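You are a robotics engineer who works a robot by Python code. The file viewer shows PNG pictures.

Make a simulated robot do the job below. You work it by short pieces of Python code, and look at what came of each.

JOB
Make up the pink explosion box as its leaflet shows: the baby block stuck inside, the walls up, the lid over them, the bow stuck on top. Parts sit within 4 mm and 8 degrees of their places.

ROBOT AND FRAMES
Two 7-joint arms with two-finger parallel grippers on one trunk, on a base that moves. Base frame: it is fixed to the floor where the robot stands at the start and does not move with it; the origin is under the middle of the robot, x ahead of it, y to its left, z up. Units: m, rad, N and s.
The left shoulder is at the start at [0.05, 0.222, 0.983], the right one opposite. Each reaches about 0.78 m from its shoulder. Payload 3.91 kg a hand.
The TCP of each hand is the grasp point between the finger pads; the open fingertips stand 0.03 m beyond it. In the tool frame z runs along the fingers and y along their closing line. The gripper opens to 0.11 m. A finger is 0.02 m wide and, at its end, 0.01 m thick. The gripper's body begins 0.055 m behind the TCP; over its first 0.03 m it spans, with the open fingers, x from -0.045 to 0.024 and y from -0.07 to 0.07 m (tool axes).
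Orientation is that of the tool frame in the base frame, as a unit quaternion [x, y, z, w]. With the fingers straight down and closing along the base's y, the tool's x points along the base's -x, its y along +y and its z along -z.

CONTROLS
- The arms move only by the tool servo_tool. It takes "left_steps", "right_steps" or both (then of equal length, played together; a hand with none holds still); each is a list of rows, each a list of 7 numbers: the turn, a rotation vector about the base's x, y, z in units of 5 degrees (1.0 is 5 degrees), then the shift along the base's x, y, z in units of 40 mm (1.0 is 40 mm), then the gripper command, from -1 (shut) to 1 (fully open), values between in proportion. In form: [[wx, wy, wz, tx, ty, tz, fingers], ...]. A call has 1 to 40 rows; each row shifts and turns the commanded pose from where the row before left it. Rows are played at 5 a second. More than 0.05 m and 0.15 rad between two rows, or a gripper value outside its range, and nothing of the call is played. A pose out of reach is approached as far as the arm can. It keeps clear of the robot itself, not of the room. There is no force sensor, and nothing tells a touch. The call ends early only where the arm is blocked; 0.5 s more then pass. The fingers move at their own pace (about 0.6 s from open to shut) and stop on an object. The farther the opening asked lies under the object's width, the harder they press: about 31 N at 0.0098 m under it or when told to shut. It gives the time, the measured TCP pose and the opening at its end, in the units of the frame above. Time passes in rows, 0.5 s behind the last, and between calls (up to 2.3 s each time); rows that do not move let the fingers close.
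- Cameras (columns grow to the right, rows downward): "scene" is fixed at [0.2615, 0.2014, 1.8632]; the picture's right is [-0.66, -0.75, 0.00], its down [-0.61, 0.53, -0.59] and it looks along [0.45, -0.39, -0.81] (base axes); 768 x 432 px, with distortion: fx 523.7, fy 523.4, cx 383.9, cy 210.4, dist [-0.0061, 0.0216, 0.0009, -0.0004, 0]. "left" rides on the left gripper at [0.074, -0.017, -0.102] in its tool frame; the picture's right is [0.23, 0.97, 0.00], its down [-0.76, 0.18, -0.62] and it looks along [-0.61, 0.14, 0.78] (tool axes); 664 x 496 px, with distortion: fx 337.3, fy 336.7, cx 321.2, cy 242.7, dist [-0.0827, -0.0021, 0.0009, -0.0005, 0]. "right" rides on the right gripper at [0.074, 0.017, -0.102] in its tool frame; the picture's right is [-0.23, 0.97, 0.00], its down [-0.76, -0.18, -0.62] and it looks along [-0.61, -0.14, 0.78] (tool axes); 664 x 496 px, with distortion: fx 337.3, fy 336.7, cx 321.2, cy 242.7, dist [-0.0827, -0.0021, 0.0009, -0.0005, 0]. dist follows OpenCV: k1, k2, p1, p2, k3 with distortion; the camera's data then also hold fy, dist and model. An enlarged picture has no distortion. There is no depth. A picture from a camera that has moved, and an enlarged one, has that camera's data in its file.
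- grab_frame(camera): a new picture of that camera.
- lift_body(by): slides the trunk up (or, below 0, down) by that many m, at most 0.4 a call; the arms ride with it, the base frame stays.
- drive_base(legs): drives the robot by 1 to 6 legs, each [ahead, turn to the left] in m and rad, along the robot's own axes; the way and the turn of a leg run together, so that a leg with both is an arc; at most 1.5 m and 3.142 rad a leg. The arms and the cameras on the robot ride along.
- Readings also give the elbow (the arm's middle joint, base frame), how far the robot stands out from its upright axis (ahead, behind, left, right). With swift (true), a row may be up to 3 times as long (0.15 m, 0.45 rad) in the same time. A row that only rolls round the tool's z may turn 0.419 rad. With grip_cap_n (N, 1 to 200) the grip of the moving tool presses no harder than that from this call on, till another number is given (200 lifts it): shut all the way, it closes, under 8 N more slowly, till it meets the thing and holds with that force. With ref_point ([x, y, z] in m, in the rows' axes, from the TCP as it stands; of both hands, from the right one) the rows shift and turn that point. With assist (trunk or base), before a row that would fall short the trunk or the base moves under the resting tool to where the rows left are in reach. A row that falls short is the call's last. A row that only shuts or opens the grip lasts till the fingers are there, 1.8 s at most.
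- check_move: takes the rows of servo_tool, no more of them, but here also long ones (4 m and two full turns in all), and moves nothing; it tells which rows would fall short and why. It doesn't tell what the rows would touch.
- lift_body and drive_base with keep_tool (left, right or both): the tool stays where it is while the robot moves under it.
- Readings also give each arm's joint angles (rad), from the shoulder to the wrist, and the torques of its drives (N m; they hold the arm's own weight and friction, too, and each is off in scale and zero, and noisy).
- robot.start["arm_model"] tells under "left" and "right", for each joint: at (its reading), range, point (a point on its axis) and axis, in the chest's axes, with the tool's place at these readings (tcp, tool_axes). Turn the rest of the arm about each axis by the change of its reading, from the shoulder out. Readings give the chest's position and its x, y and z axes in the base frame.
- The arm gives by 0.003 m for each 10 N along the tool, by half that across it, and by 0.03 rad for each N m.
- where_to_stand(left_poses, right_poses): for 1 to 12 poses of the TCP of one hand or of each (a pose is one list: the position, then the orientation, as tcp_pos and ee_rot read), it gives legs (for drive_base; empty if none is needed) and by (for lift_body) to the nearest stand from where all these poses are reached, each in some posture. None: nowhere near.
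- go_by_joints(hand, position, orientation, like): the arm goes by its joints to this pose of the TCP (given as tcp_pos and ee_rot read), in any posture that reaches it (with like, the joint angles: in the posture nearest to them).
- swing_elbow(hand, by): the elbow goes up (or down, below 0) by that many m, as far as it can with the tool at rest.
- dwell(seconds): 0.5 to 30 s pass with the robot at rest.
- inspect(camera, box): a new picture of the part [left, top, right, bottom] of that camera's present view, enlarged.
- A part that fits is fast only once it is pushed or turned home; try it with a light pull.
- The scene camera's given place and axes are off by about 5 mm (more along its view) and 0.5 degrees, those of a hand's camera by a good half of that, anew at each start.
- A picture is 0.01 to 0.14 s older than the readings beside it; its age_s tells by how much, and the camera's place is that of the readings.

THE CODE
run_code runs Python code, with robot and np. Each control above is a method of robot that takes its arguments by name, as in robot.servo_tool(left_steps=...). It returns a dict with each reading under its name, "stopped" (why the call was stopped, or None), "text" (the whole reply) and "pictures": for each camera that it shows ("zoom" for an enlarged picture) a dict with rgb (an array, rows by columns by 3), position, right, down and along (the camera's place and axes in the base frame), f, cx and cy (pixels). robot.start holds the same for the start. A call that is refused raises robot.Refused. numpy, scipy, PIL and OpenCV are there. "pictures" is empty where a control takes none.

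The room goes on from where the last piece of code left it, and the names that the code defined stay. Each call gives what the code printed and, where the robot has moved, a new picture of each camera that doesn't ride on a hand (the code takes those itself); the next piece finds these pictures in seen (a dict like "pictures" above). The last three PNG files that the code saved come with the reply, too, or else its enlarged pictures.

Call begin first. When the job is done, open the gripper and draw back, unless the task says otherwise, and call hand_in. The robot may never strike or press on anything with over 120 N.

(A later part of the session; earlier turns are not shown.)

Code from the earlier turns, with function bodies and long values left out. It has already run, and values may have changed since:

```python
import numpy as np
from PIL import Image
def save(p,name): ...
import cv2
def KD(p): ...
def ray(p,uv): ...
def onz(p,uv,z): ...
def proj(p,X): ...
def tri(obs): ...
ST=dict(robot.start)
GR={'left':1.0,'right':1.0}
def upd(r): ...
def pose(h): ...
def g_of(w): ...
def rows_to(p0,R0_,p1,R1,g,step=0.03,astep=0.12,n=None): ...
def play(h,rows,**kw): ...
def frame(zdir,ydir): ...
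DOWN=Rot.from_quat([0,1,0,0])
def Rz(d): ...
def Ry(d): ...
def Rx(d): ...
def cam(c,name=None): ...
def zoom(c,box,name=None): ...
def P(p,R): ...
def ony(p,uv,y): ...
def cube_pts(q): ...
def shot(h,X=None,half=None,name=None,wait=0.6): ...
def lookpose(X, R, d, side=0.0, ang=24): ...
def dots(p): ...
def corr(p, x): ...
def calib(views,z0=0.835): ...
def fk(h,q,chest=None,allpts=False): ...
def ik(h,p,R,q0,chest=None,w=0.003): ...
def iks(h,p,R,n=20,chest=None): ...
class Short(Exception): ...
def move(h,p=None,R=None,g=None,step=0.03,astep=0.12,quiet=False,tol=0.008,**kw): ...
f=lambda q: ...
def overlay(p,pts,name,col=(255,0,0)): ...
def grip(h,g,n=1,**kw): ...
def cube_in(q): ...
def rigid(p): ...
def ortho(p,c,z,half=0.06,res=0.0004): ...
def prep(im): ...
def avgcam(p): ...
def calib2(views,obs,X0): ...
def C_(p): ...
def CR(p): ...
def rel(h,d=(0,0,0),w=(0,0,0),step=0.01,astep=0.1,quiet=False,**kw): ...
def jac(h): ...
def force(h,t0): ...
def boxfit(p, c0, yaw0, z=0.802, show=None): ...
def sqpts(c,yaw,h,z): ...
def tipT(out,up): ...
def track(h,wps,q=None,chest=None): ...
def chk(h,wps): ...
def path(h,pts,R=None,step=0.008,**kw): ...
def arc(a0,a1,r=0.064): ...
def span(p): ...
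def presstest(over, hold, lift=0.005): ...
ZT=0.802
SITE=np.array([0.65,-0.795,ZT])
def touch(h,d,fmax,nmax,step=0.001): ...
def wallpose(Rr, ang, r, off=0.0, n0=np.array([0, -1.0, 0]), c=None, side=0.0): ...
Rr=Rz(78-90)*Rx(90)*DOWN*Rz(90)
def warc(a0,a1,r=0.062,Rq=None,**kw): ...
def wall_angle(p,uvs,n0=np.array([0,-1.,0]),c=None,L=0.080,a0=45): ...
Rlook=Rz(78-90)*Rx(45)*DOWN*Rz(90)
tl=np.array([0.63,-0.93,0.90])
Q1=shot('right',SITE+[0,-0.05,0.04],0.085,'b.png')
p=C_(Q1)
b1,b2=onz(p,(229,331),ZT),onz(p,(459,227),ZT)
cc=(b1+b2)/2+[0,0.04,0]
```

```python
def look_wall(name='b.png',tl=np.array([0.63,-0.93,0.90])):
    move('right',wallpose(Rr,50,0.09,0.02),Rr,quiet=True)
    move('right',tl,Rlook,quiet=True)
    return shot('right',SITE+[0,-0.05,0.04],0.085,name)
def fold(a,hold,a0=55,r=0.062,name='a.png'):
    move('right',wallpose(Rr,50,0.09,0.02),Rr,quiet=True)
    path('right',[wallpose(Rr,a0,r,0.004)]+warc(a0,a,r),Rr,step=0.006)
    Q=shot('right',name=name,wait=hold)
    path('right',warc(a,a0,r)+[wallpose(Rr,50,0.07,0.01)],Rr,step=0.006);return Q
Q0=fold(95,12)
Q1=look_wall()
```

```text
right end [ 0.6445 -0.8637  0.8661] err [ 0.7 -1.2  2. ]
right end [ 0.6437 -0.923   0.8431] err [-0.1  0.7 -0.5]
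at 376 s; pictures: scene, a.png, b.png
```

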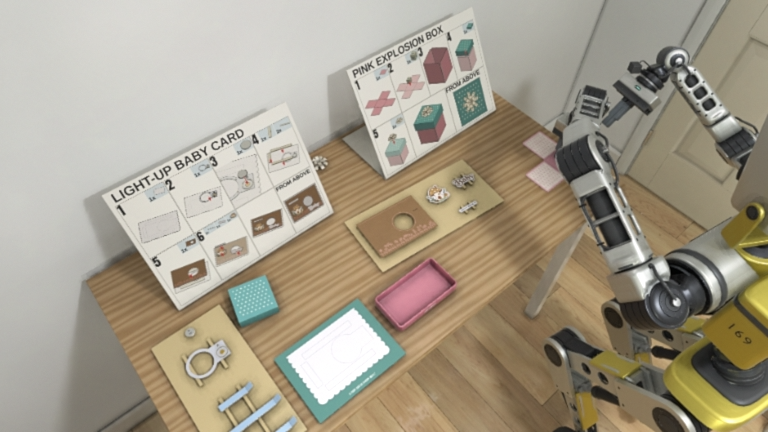

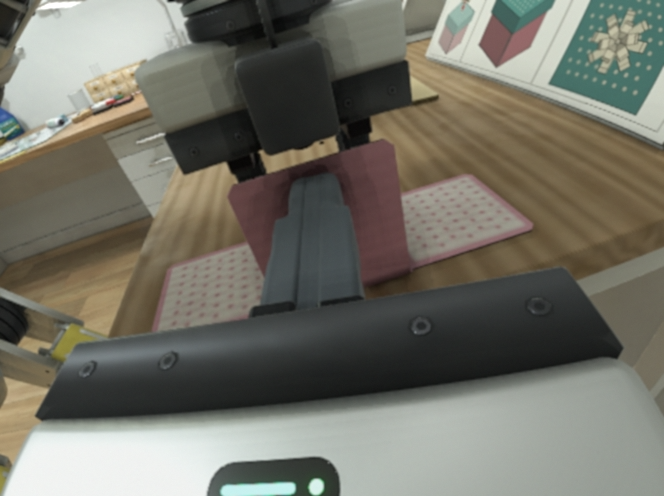

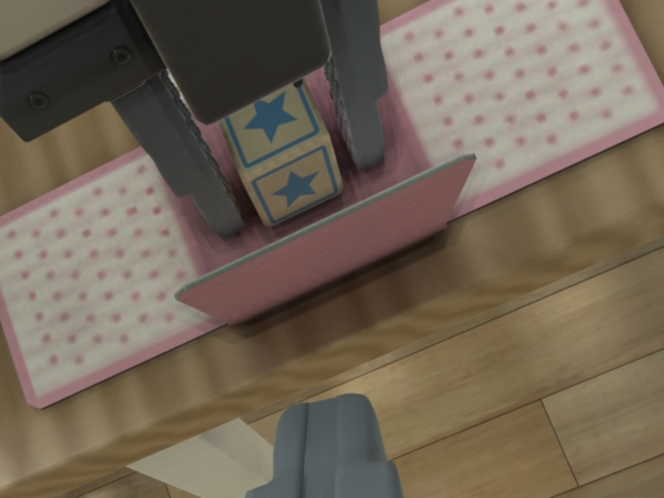

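```python
p=C_(Q1)
print(onz(p,(228,325),ZT),onz(p,(447,228),ZT))
print(wall_angle(p,[(188,286),(462,156)],a0=70))
upd(robot.dwell(seconds=15));Q2=shot('right',SITE+[0,-0.05,0.04],0.085,'b.png')
```

```text
[ 0.6084 -0.8346  0.802 ] [ 0.6889 -0.8359  0.802 ]
[np.float64(70.7), np.float64(70.7)]
at 391 s; pictures: scene, b.png
```

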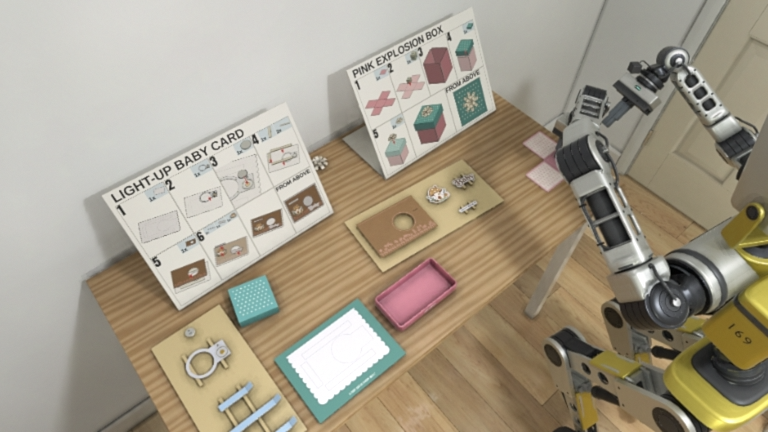

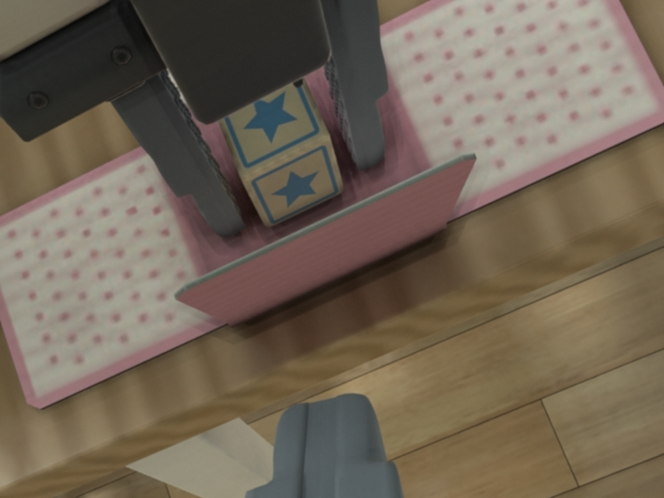

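```python
rel('left',(0,0,0.009),step=0.003)
rel('left',(0,0.010,0))
rel('left',(0,0,-0.003),step=0.003)
touch('left',(0,0,-1),6,10,0.0012)
t0=np.array(ST['left_joint torques'])
Q0=fold(109,15,a0=65)
Q1=look_wall()
```

```text
left [0.649, -0.7936, 0.8367] 0.0422 [18.99  2.13  3.77 -3.4   0.15  0.08 -0.03]
left [0.6483, -0.7846, 0.8374] 0.0422 [18.93  1.27  3.75 -3.48  0.11  0.04  0.  ]
left [0.6483, -0.7849, 0.8337] 0.0422 [18.39  1.05  3.6  -2.99  0.01 -0.04  0.03]
left touch 5 [0.6492, -0.7844, 0.8309] [ 1.8 -1.6 -7.4]
right end [ 0.6452 -0.85    0.8617] err [ 1.4 -0.3 -0.8]
right end [ 0.6433 -0.9232  0.8453] err [-0.5  0.5  1.7]
at 424 s; pictures: scene, a.png, b.png
```

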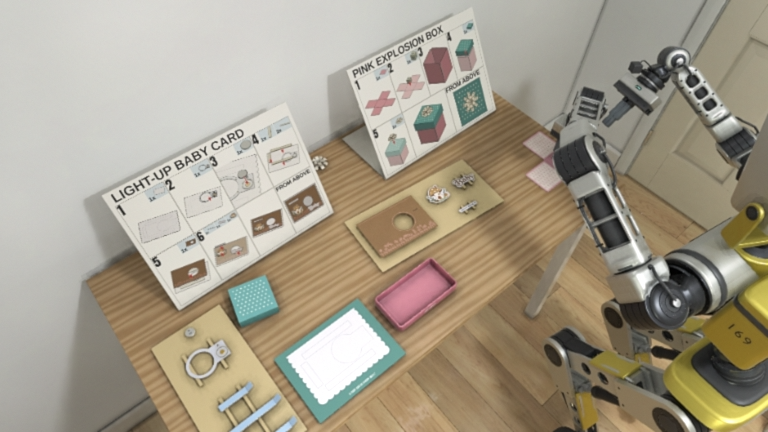

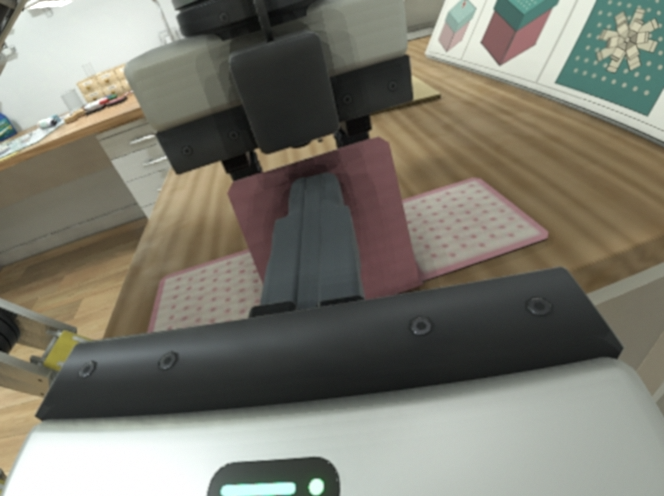

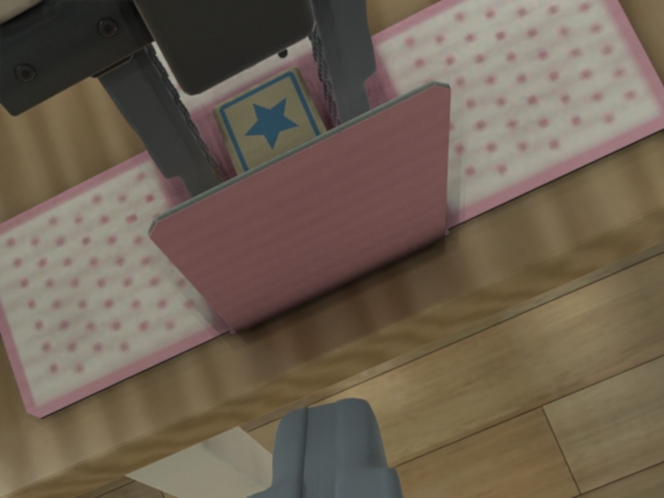

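```python
p=C_(Q1)
b1,b2=onz(p,(231,333),ZT),onz(p,(450,233),ZT);print(b1,b2)
print(wall_angle(p,[(160,216),(435,84)],a0=85))
RV=Rz(-90)*DOWN
rel('left',(0,0,0.012),step=0.003)
move('left',[0.6492,-0.7935,0.8455],RV,step=0.004)
grip('left',-1,4,grip_cap_n=8)
a=span(shot('left',name='a.png'))
rel('left',(0,0,0.006),step=0.0015)
b=span(shot('left',name='b.png'));print(a,b)
```

```text
[ 0.61   -0.8351  0.802 ] [ 0.6905 -0.8356  0.802 ]
[np.float64(84.0), np.float64(83.6)]
left [0.6486, -0.7849, 0.8395] 0.0422 [18.88  1.8   3.83 -3.42  0.12  0.07 -0.02]
left at [ 0.6489 -0.7933  0.8455] err [-0.3  0.2  0. ] ang 0.4 gap 0.0422
left gap 0.0298 [0.6488, -0.7932, 0.8454]
left [0.6499, -0.7918, 0.851] 0.0298 [19.37  1.34  3.81 -3.5   0.13  0.07  0.03]
(np.int64(56), np.int64(562)) (np.int64(56), np.int64(562))
at 430 s; pictures: scene, a.png, b.png
```

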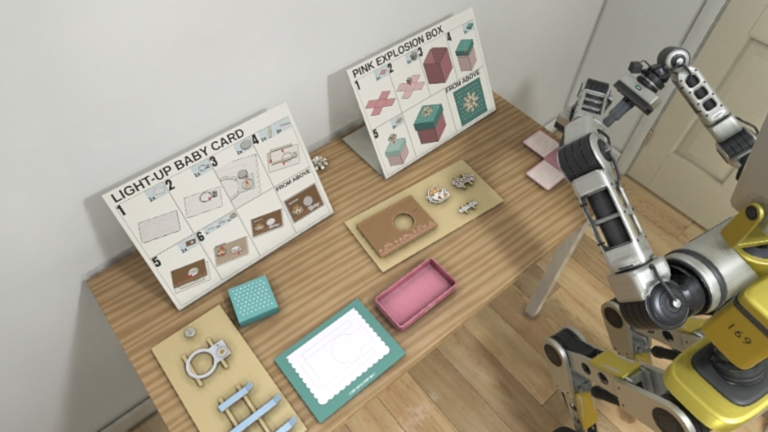

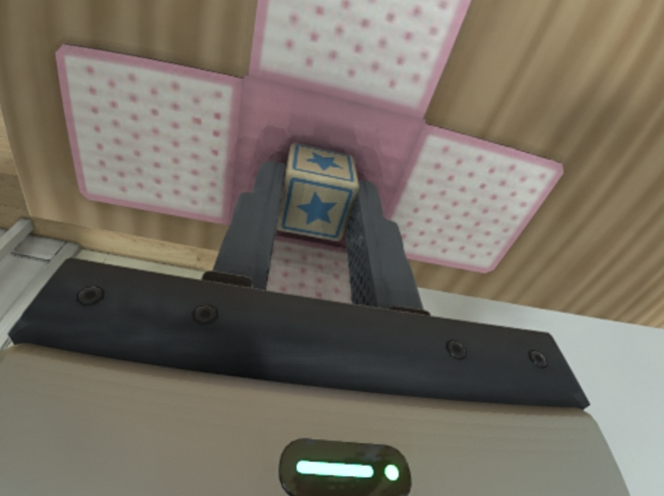

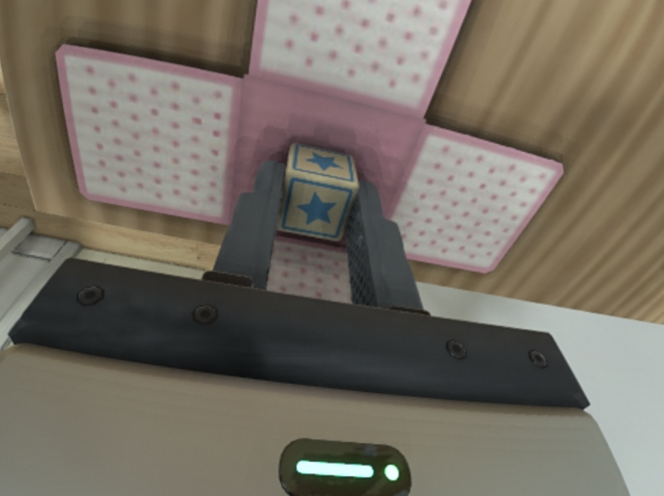

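```python
def turn_and_set():
    t,R=pose('left')
    move('left',[0.6495,-0.794,0.852],Rz(180)*DOWN,astep=0.06)
    cam('left','a.png')
    rel('left',(0,0,-(ST['left_tcp_pos'][2]-0.8485)),step=0.002,quiet=True)
    touch('left',(0,0,-1),1.4,7,0.0007)
    grip('left',g_of(0.040),3)
    rel('left',(0,0,0.030),step=0.006)
    move('left',[0.6495,-0.795,0.875],RV,astep=0.1)
    return shot('left',SITE+[0,0,0.01],0.075,'b.png')
A1=turn_and_set()
```

```text
left at [ 0.649  -0.7953  0.8512] err [-0.5 -1.3 -0.8] ang 0.26 gap 0.0298
left touch 6 [0.6501, -0.7948, 0.8451] [ 0.3  0.9 -2.2]
left gap 0.0402 [0.6497, -0.7957, 0.8445]
left [0.649, -0.7954, 0.8753] 0.0402 [19.3   0.75  4.25 -2.45  0.19  0.07  0.03]
left at [ 0.6493 -0.7952  0.8752] err [-0.2 -0.2  0.2] ang 0.0 gap 0.0402
at 446 s; pictures: scene, a.png, b.png
```

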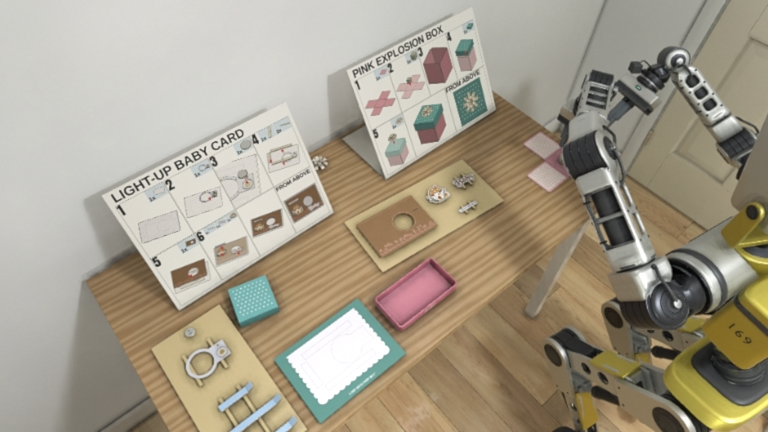

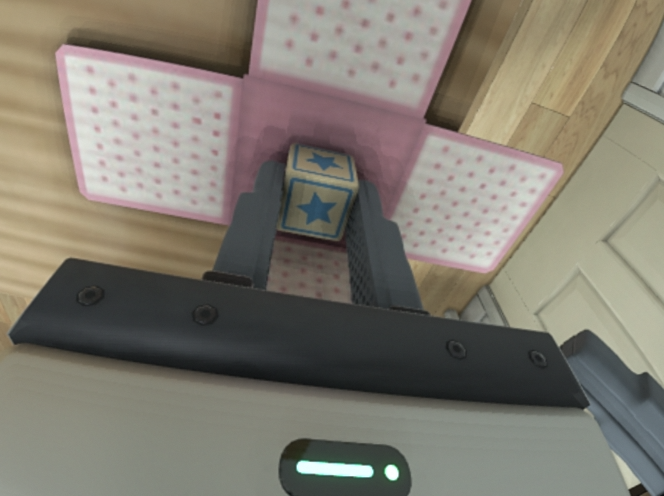

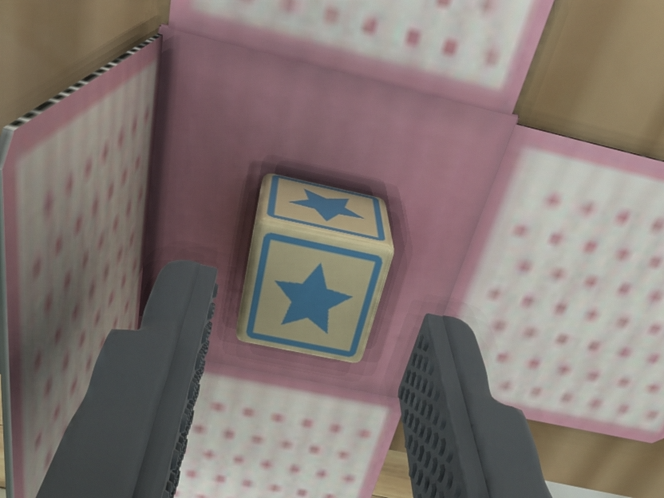

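```python
def measure(A,c1,c2,top):
    p=C_(A);b=np.array([onz(p,uv,ZT) for uv in (c1,c2)]);e=b[1]-b[0];yw=np.degrees(np.arctan2(e[1],e[0]));c=b.mean(0)+Rz(yw).apply([0,-0.04,0])
    tc=np.array([onz(p,uv,ZT+0.03) for uv in top]);e=tc-np.roll(tc,1,0)
    print('box',c,round(yw,2),'side',np.linalg.norm(b[1]-b[0]).round(4),'block',tc.mean(0),((np.degrees(np.arctan2(e[:,1],e[:,0]))+45)%90-45).mean().round(2));return c,yw,tc.mean(0)
c,yw,bl=measure(A1,(163,24),(518,115),[(270,240),(375,264),(351,349),(254,331)])
def pin(bl):
    move('left',[bl[0],bl[1]+0.010,0.872],RV,step=0.005,quiet=True)
    rel('left',(0,0,-(ST['left_tcp_pos'][2]-0.835)),step=0.005)
    touch('left',(0,0,-1),6,10,0.0012)
def fullfold(a,hold=15):
    move('right',wallpose(Rr,0,0.13,-0.08),Rr,quiet=True)
    move('right',wallpose(Rr,0,0.13,0.012),Rr,step=0.02,quiet=True)
    path('right',[wallpose(Rr,0,0.062,0.010)],Rr)
    path('right',warc(-3,a),Rr,step=0.006)
    Q=shot('right',name='a.png',wait=hold)
    path('right',warc(a,65)+[wallpose(Rr,50,0.07,0.01)],Rr,step=0.006)
    return look_wall()
HC=np.r_[(c[:2]+[0.6497,-0.795])/2,ZT]
pin(bl)
Q1=fullfold(109)
```

```text
box [ 0.6474 -0.7961  0.802 ] 0.04 side 0.0802 block [ 0.649  -0.7962  0.832 ] 0.58
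left [0.649, -0.7863, 0.8361] 0.0402 [18.7   1.15  3.74 -3.01 -0.02 -0.05  0.04]
left touch 6 [0.649, -0.7869, 0.831] [  2.4  -1.9 -10.5]
right end [ 0.6418 -0.9275  0.7825] err [-0.5 -0.6  1.5]
right end [ 0.6431 -0.8492  0.8619] err [ 0.8  1.  -0.6]
right end [ 0.6437 -0.9237  0.8437] err [1.4 0.5 0.1]
at 485 s; pictures: scene, a.png, b.png
```

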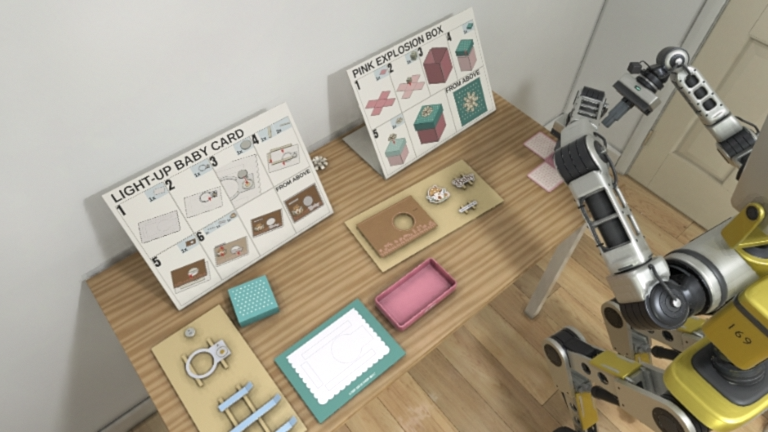

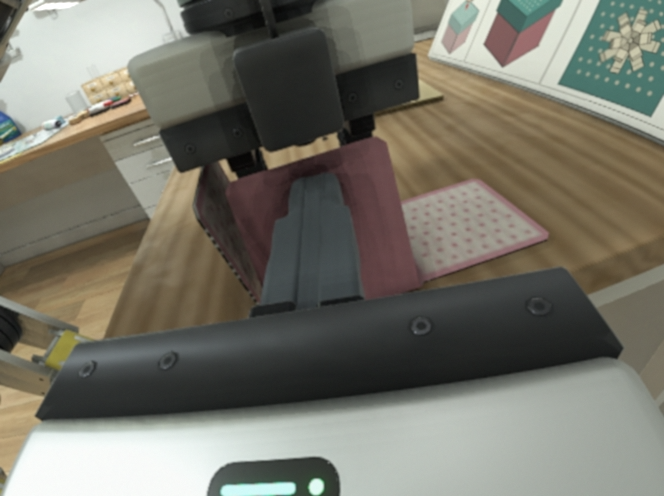

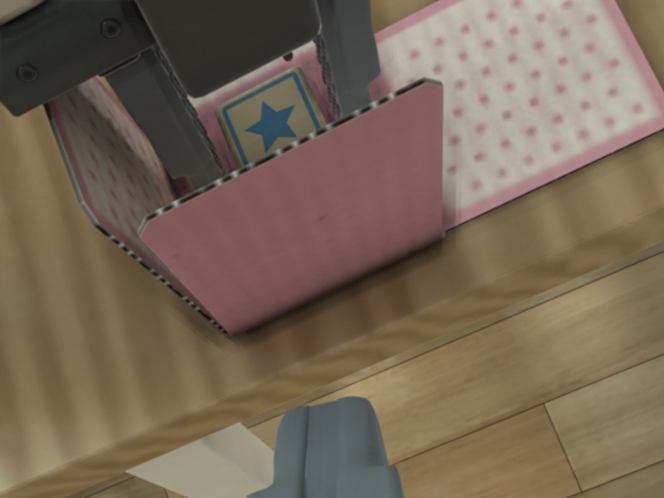

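```python
print(wall_angle(C_(Q1),[(150,214),(428,81)],a0=85))
def scale_between(pa,pb):
    A=np.asarray(pa['rgb']).astype(np.float32);Bm=np.asarray(pb['rgb']).astype(np.float32)
    f=lambda im:(im[...,2]-im[...,1])*3+im[...,2]
    m=np.zeros(A.shape[:2],np.uint8);m[10:135,235:470]=1;m[120:190,400:480]=1
    cc,H=cv2.findTransformECC(f(A),f(Bm),np.eye(2,3,dtype=np.float32),cv2.MOTION_AFFINE,(3,100,1e-6),m,3)
    return np.sqrt(np.linalg.det(H[:,:2])),cc
def take(bl):
    rel('left',(0,0,0.013),step=0.003,quiet=True)
    move('left',[bl[0],bl[1]+0.002,0.8455],RV,step=0.004)
    grip('left',-1,4,grip_cap_n=8)
    a=shot('left')
    rel('left',(0,0,0.006),step=0.0015,quiet=True)
    b=shot('left',name='c.png');s=scale_between(a,b);print('scale',s);return s[0]>0.99
if take([0.6493,-0.7955]): A1=turn_and_set()
```

```text
[np.float64(84.9), np.float64(84.5)]
left at [ 0.6487 -0.7941  0.8449] err [-0.6 -0.6 -0.6] ang 0.5 gap 0.0402
left gap 0.0295 [0.6487, -0.794, 0.8447]
scale (np.float32(0.99920654), 0.9983404377021837)
left at [ 0.6494 -0.7943  0.852 ] err [-0.1 -0.3  0. ] ang 0.26 gap 0.0295
left touch 5 [0.6496, -0.7937, 0.8461] [-0.1 -0.4 -1.8]
left gap 0.0406 [0.6514, -0.7938, 0.8441]
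left [0.6494, -0.7941, 0.8743] 0.0406 [18.81  1.34  4.17 -2.56 -0.01 -0.04  0.02]
left at [ 0.6496 -0.797   0.8737] err [ 0.1 -2.  -1.3] ang 0.2 gap 0.0406
at 507 s; pictures: scene, c.png, a.png, b.png
```

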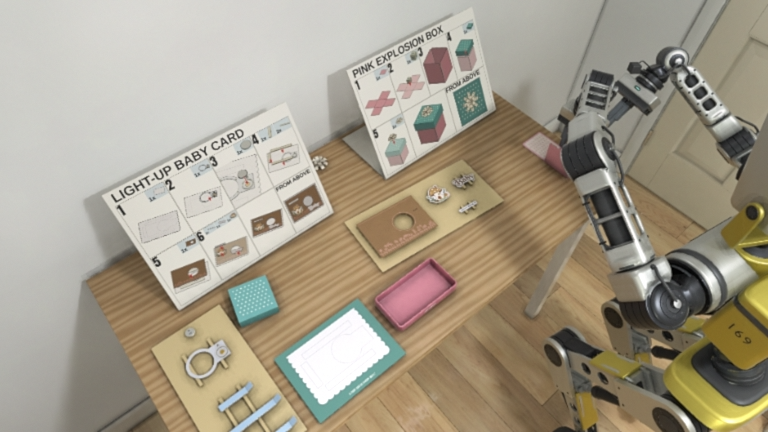

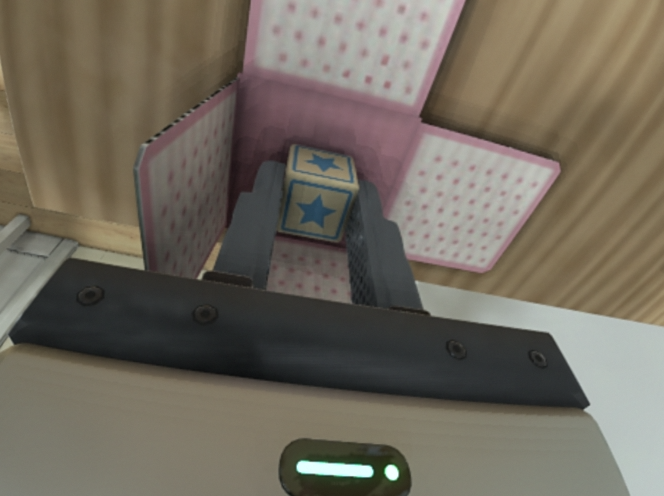

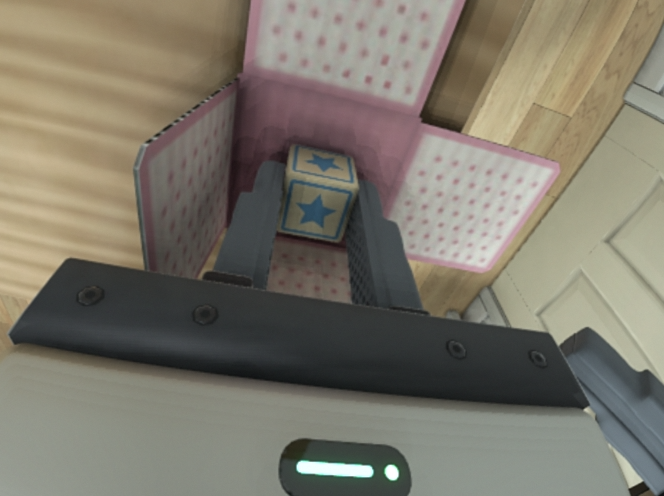

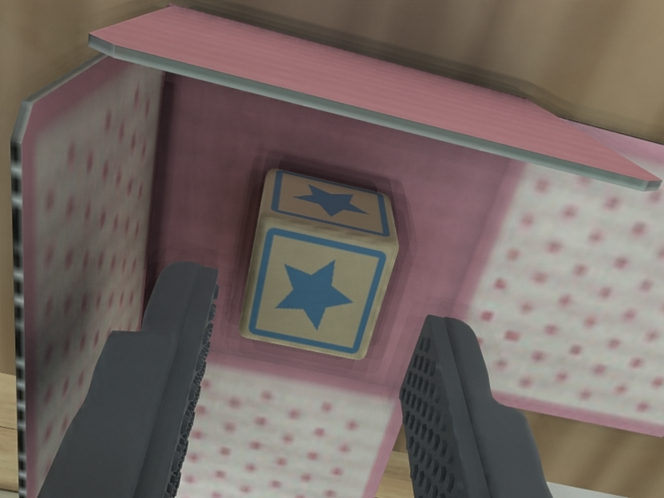

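```python
def blockpos(A,top):
    p=C_(A);tc=np.array([onz(p,uv,ZT+0.03) for uv in top]);e=tc-np.roll(tc,1,0)
    print('block',tc.mean(0),((np.degrees(np.arctan2(e[:,1],e[:,0]))+45)%90-45).mean().round(2));return tc.mean(0)
bl=blockpos(A1,[(275,235),(379,259),(355,345),(258,328)])
HC=np.r_[bl[0],bl[1]+0.0015,ZT]
pin(bl)
Q1=fullfold(109)
```

```text
block [ 0.6496 -0.7953  0.832 ] 0.75
left [0.6506, -0.7834, 0.8344] 0.0406 [18.85  1.29  3.68 -3.07 -0.03 -0.06  0.04]
left touch 4 [0.6507, -0.7837, 0.8318] [ 1.4 -1.7 -6.5]
right end [ 0.6445 -0.9265  0.7808] err [ 1.2 -1.4 -0.2]
right end [ 0.6426 -0.8479  0.8639] err [-0.7  0.5  1.4]
right end [ 0.6438 -0.9216  0.8429] err [ 0.5  0.8 -0.7]
at 546 s; pictures: scene, a.png, b.png
```

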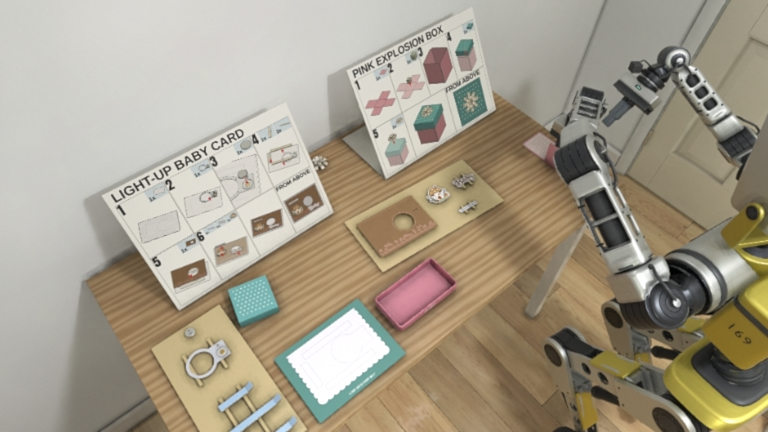

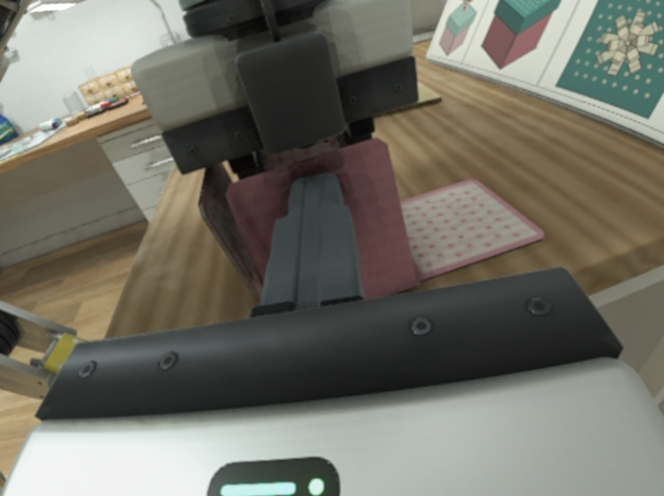

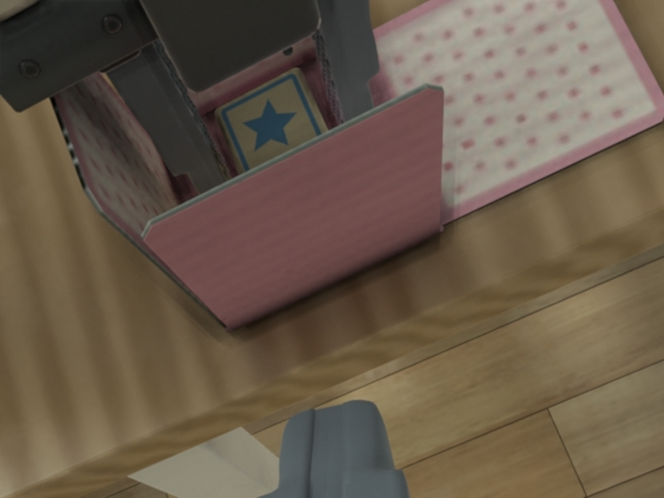

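```python
print(wall_angle(C_(Q1),[(152,222),(428,86)],a0=85))
def scale_between(pa,pb):
    A=np.asarray(pa['rgb']).astype(np.float32);Bm=np.asarray(pb['rgb']).astype(np.float32)
    f=lambda im:(im[...,2]-im[...,1])*3+im[...,2]
    m=cv2.dilate(((A[...,0]-A[...,1]>20)&(A[...,2]-A[...,1]>0)).astype(np.uint8),np.ones((5,5),np.uint8));m[255:]=0;m[135:,215:410]=0
    cc,H=cv2.findTransformECC(f(A),f(Bm),np.eye(2,3,dtype=np.float32),cv2.MOTION_AFFINE,(3,100,1e-6),m,3)
    return np.sqrt(np.linalg.det(H[:,:2])),cc
if take([0.6496,-0.7955]): A1=turn_and_set()
```

```text
[np.float64(82.4), np.float64(82.4)]
left at [ 0.646  -0.7923  0.8454] err [-3.6  1.2 -0.1] ang 0.35 gap 0.0406
left gap 0.0296 [0.6472, -0.7922, 0.8462]
scale (np.float32(1.0160458), 0.9836499592618009)
left at [ 0.6498 -0.7939  0.853 ] err [0.3 0.1 1. ] ang 0.49 gap 0.0296
left touch 3 [0.6487, -0.793, 0.8463] [ 0.6  0.3 -2.6]
left gap 0.0404 [0.6486, -0.793, 0.8459]
left [0.6477, -0.7931, 0.8754] 0.0404 [19.16  0.75  4.32 -2.75  0.06  0.03 -0.01]
left at [ 0.6504 -0.7949  0.8757] err [0.9 0.1 0.7] ang 0.38 gap 0.0404
at 567 s; pictures: scene, c.png, a.png, b.png
```

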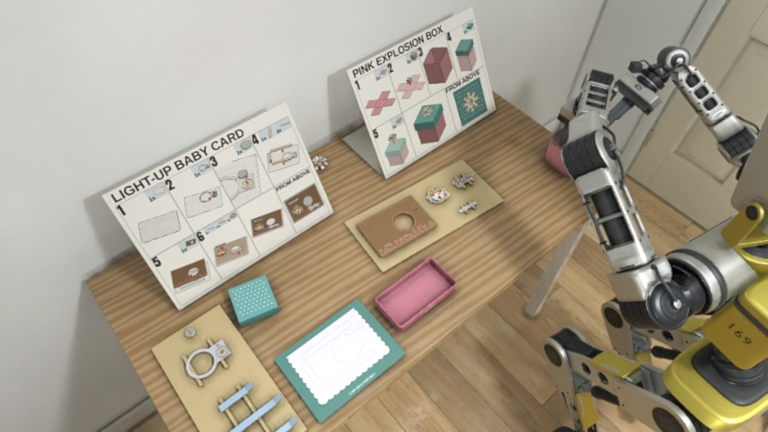

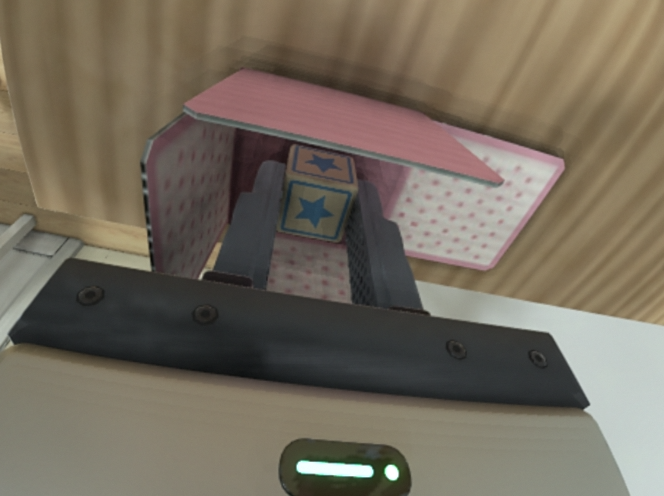

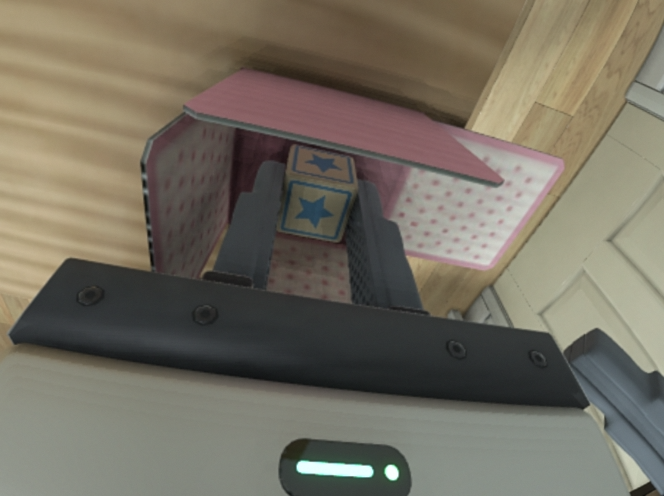

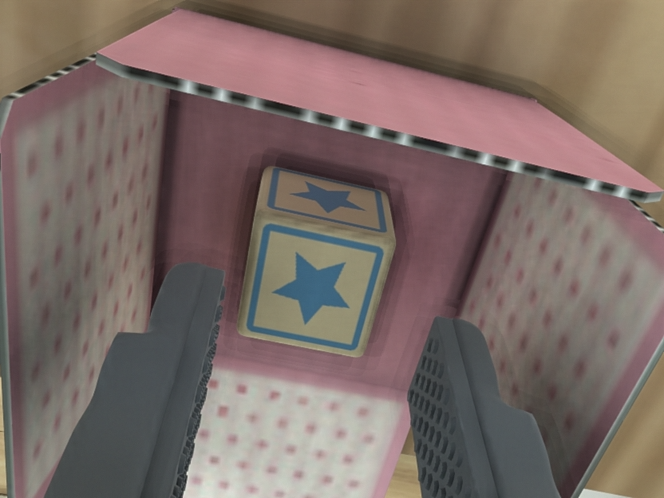

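```python
bl=blockpos(A1,[(271,231),(376,253),(353,342),(254,325)])
HC=np.r_[bl[0]+0.0015,bl[1]-0.0005,ZT]
pin(bl+[0.0005,0,0])
Q1=fullfold(109)
```

```text
block [ 0.6484 -0.7939  0.832 ] 0.75
left [0.6492, -0.7837, 0.8354] 0.0404 [18.41  1.43  3.76 -3.02  0.03 -0.05  0.  ]
left touch 5 [0.6484, -0.7839, 0.8316] [ 1.2 -1.9 -6.3]
right end [ 0.6445 -0.9248  0.7837] err [0.9 0.9 2.7]
right end [ 0.6445 -0.8485  0.8625] err [ 0.9  0.6 -0. ]
right end [ 0.6424 -0.9242  0.8428] err [-1.2 -1.1 -0.8]
at 606 s; pictures: scene, a.png, b.png
```

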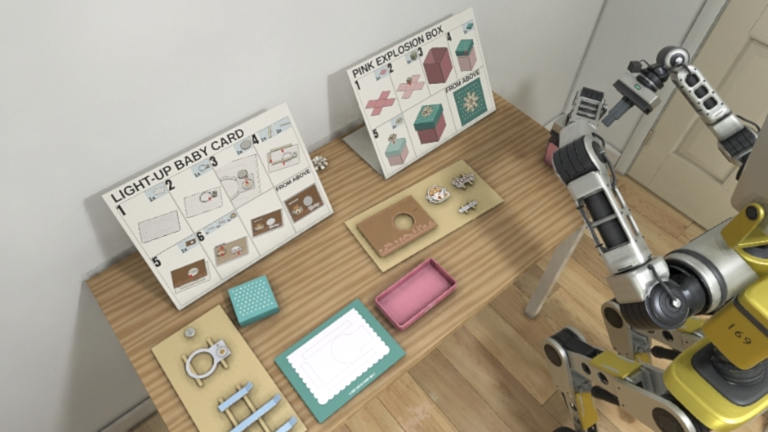

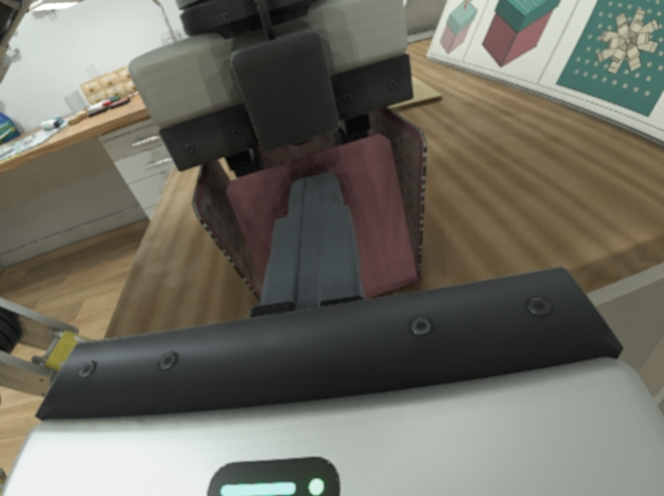

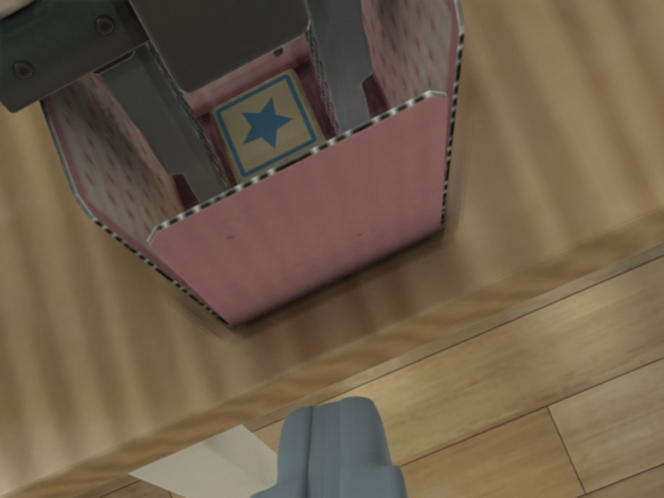

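```python
print(wall_angle(C_(Q1),[(160,228),(432,92)],a0=85))
ok=take([0.6487,-0.7945])
assert ok
RE=Rz(167.4)*DOWN
move('left',[0.6495,-0.785,0.853],Rz(225)*DOWN,astep=0.06)
move('left',[0.672,-0.748,0.853],RE,astep=0.06,step=0.006)
cam('left','a.png')
rel('left',(0,0,-(ST['left_tcp_pos'][2]-0.8485)),step=0.002,quiet=True)
touch('left',(0,0,-1),1.4,7,0.0007)
grip('left',g_of(0.040),3)
rel('left',(0,0,0.09),step=0.008)
BOX=np.array([0.672,-0.749,ZT]);yawX=-12.6
Rt=Rz(257.4)*Ry(15)*DOWN
move('left',lookpose(BOX+[0,0,0.08],Rt,0.21,ang=15),Rt,g=1)
A1=shot('left',BOX+[0,0,0.08],0.085,'b.png');print(A1['position'])
```

```text
[np.float64(81.6), np.float64(81.9)]
left at [ 0.6488 -0.7926  0.845 ] err [ 0.1 -0.1 -0.5] ang 0.38 gap 0.0404
left gap 0.0294 [0.65, -0.7928, 0.8438]
scale (np.float32(1.0152828), 0.9693787335716846)
left at [ 0.6493 -0.7854  0.8539] err [-0.2 -0.4  0.9] ang 0.03 gap 0.0294
left at [ 0.6711 -0.7457  0.8505] err [-0.9  2.3 -2.5] ang 0.16 gap 0.0294
left touch 2 [0.6728, -0.7472, 0.8478] [ 0.4 -1.4 -1.5]
left gap 0.0404 [0.6728, -0.7472, 0.8477]
left [0.6706, -0.7477, 0.9386] 0.0404 [19.48  0.56  4.19 -2.3   0.08  0.02  0.03]
left at [ 0.6636 -0.7925  0.9732] err [ 1.4  0.5 -1.1] ang 0.31 gap 0.1096
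[ 0.6562 -0.7459  1.094 ]
at 628 s; pictures: scene, c.png, a.png, b.png
```

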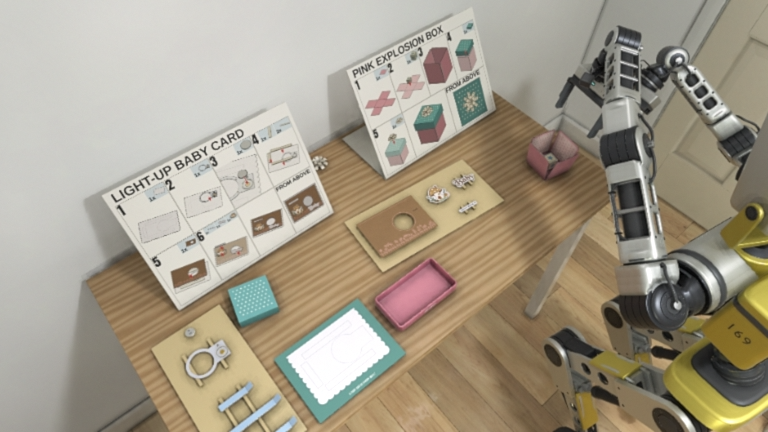

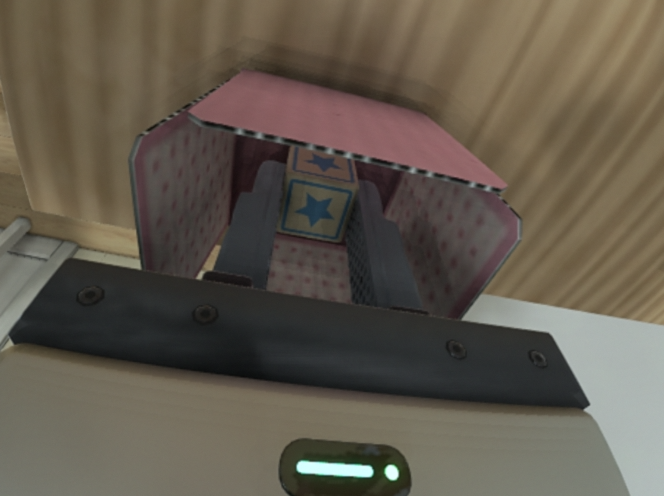

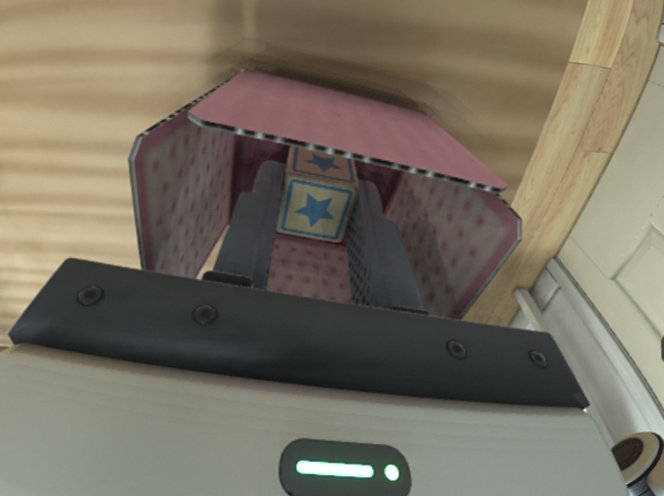

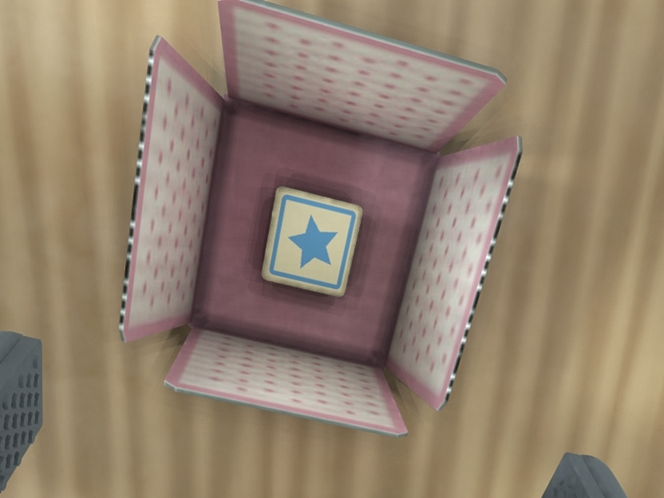

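```python
def basefit(p,uvs,z=ZT):
    b=np.array([onz(p,uv,z) for uv in uvs]);e=b-np.roll(b,1,0);yw=((np.degrees(np.arctan2(e[:,1],e[:,0]))+45)%90-45)
    print('base',b.mean(0),yw.round(1),np.linalg.norm(e,axis=1));return b.mean(0),yw.mean()
p=C_(A1)
BOX,yawX=basefit(p,[(225,97),(439,152),(386,367),(190,325)])
def loc(p,uv,z): return (Rz(-yawX).apply(onz(p,uv,z)-BOX)[:2]*1000).round(1)
for n,e in dict(py=[(262,1),(500,70)],mx=[(151,52),(120,328)],px=[(521,152),(451,400)],my=[(176,391),(398,435)]).items(): print(n,[loc(p,uv,ZT+0.079) for uv in e])
print('block',np.mean([loc(p,uv,ZT+0.03) for uv in [(286,198),(352,215),(336,286),(273,270)]],0))
def rect(p,z,half=0.06,res=0.00015,c=None,yaw=None):
    c=BOX if c is None else c;yaw=yawX if yaw is None else yaw
    n=int(2*half/res);g=(np.arange(n)-(n-1)/2)*res
    XX,YY=np.meshgrid(-g,-g,indexing='ij')
    W=Rz(yaw).apply(np.stack([XX.ravel(),YY.ravel(),np.zeros(n*n)],1))+[c[0],c[1],z]
    uv=proj(p,W).astype(np.float32).reshape(n,n,2)
    return cv2.remap(np.asarray(p['rgb']).astype(np.uint8),uv[...,0],uv[...,1],cv2.INTER_CUBIC)
def showrect(p,z,name,marks=(0.04,),**kw):
    im=rect(p,z,**kw);n=im.shape[0];res=kw.get('res',0.00015)
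    for m in marks:
        for s in(-1,1):
            k=int(round((n-1)/2+s*m/res))
            im[k,::6]=(0,255,0);im[::6,k]=(0,255,0);im[k,1::6]=(0,255,0);im[1::6,k]=(0,255,0)
    Image.fromarray(im).save(name)
showrect(p,ZT+0.079,'a.png');showrect(p,ZT,'b.png')
```

```text
base [ 0.6732 -0.7475  0.802 ] [-13.  -12.  -12.1 -12.2] [0.0795 0.0796 0.0797 0.0809]
py [array([-27.2,  50.5]), array([35.8, 50.2])]
mx [array([-52.5,  33.8]), array([-53. , -34.8])]
px [array([47.4, 33.6]), array([ 48. , -35.2])]
my [array([-34.8, -49.5]), array([ 34.7, -49.2])]
block [-1.05  -0.475]
at 628 s; pictures: a.png, b.png
```

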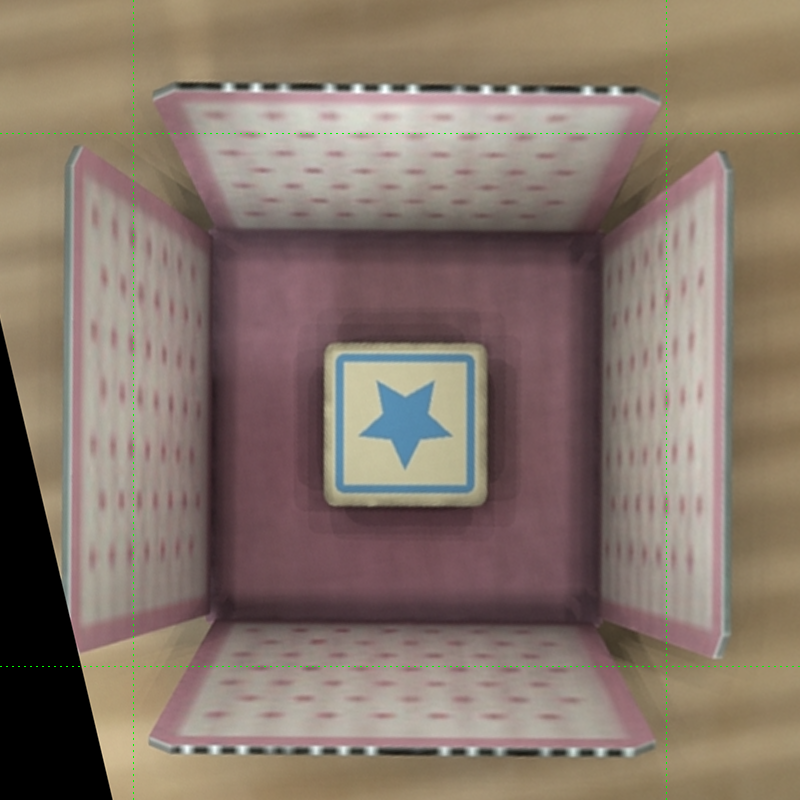

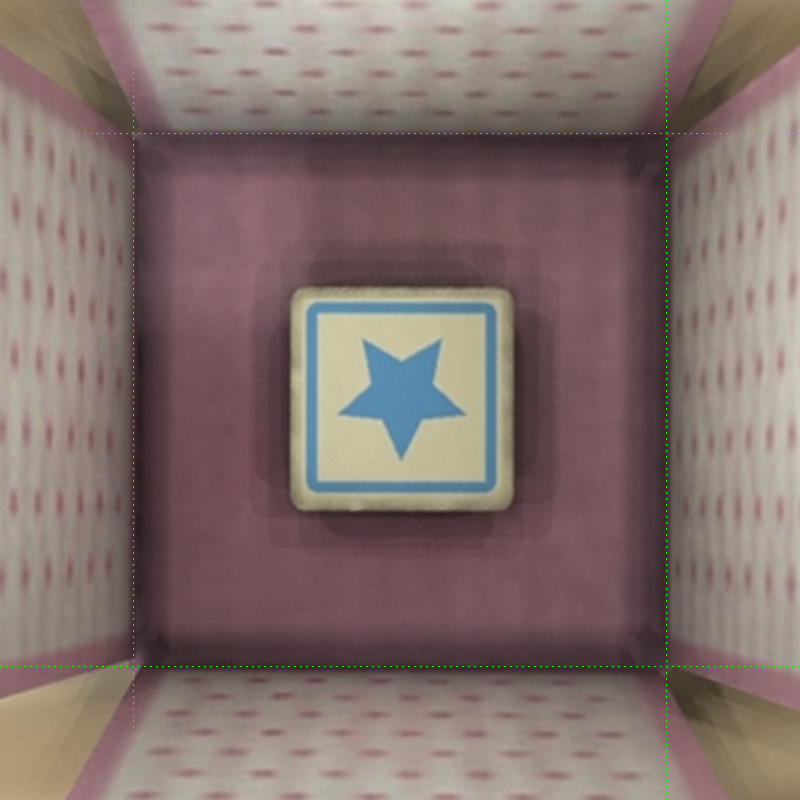

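```python
def squeeze(h,R,gap,hold=15,off_in=0.0,off=0.0,hh=0.055,name='a.png'):
    ax=R.apply([0,1,0]);c=np.r_[BOX[:2],ZT+hh+0.03]
    move(h,c+ax*off_in+[0,0,0.05],R,g=1,quiet=True)
    move(h,c+ax*off_in+[0,0,0.032],R,step=0.008)
    move(h,c+ax*off_in,R,step=0.008,quiet=True)
    move(h,c+ax*off,R,step=0.004)
    gs=np.linspace(0.11,gap,int((0.11-gap)/0.004)+1)[1:]
    play(h,[[0,0,0,0,0,0,g_of(g)] for g in gs]);GR[h]=g_of(gap)
    Q=shot(h,name=name,wait=hold);print('gap',ST[h+'_finger_gap'],ST[h+'_tcp_pos'])
    play(h,[[0,0,0,0,0,0,g_of(g)] for g in list(gs[::-1][1:])+[0.11]]);GR[h]=1
    rel(h,(0,0,0.05),step=0.01,quiet=True)
def topview(name='b.png'):
    Rt=Rz(257.4)*Ry(15)*DOWN
    move('left',lookpose(BOX+[0,0,0.08],Rt,0.21,ang=15)+[0.012,0.003,0],Rt,g=1,quiet=True)
    A=shot('left',BOX+[0,0,0.06],0.095);showrect(C_(A),ZT+0.08,name);return A
move('right',[0.55,-1.0,0.97],Rlook,quiet=True)
RX=Rz(270+yawX)*DOWN;print(RX.apply([0,1,0]))
squeeze('left',RX,0.042,off_in=-0.0025)
A1=topview()
```

```text
[ 0.977  -0.2131  0.    ]
left at [ 0.6697 -0.7458  0.9183] err [-1.   1.2 -0.7] ang 0.17 gap 0.1096
left at [ 0.6744 -0.7472  0.8887] err [1.2 0.3 1.7] ang 0.17 gap 0.1096
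gap 0.0419 [0.6744, -0.7471, 0.8888]
at 680 s; pictures: scene, a.png, b.png
```

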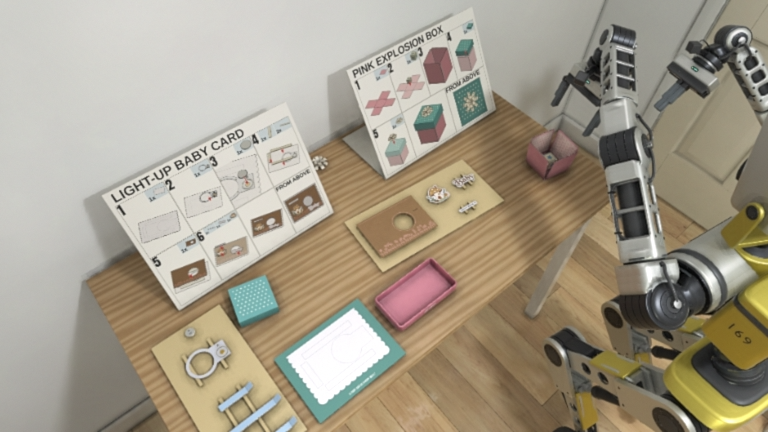

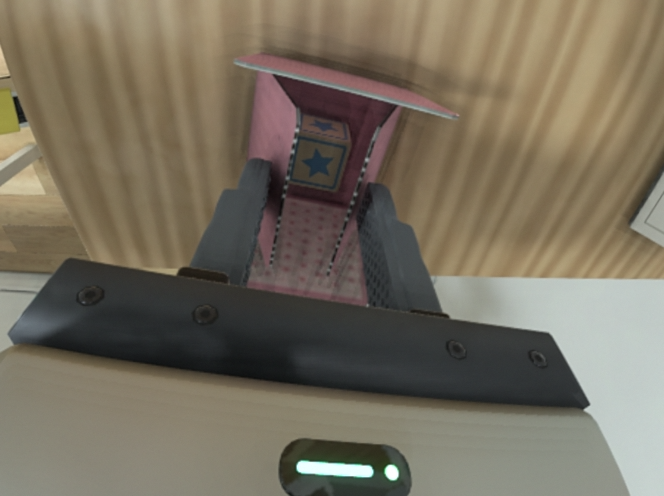

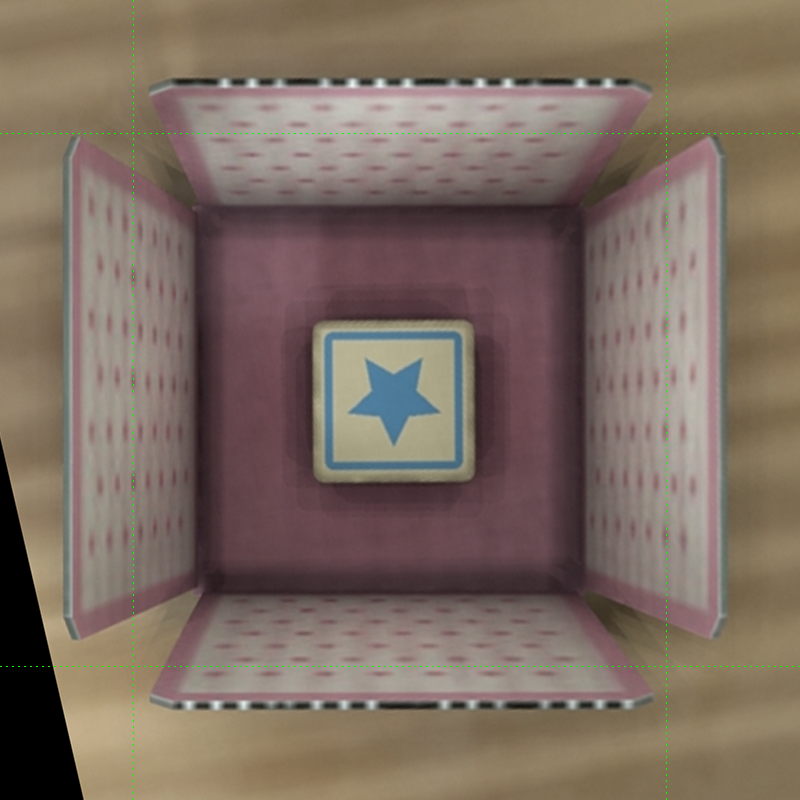

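```python
BOX=BOX+Rz(yawX).apply([0.0012,0.0003,0])
squeeze('left',RX,0.033,hold=20,off=0.0003)
A1=topview()
```

```text
left at [ 0.6752 -0.7478  0.9186] err [ 0.8 -0.3 -0.4] ang 0.2 gap 0.1099
left at [ 0.6745 -0.7461  0.8861] err [-0.2  1.4 -0.9] ang 0.29 gap 0.1099
gap 0.0332 [0.6745, -0.7461, 0.8863]
at 731 s; pictures: scene, a.png, b.png
```

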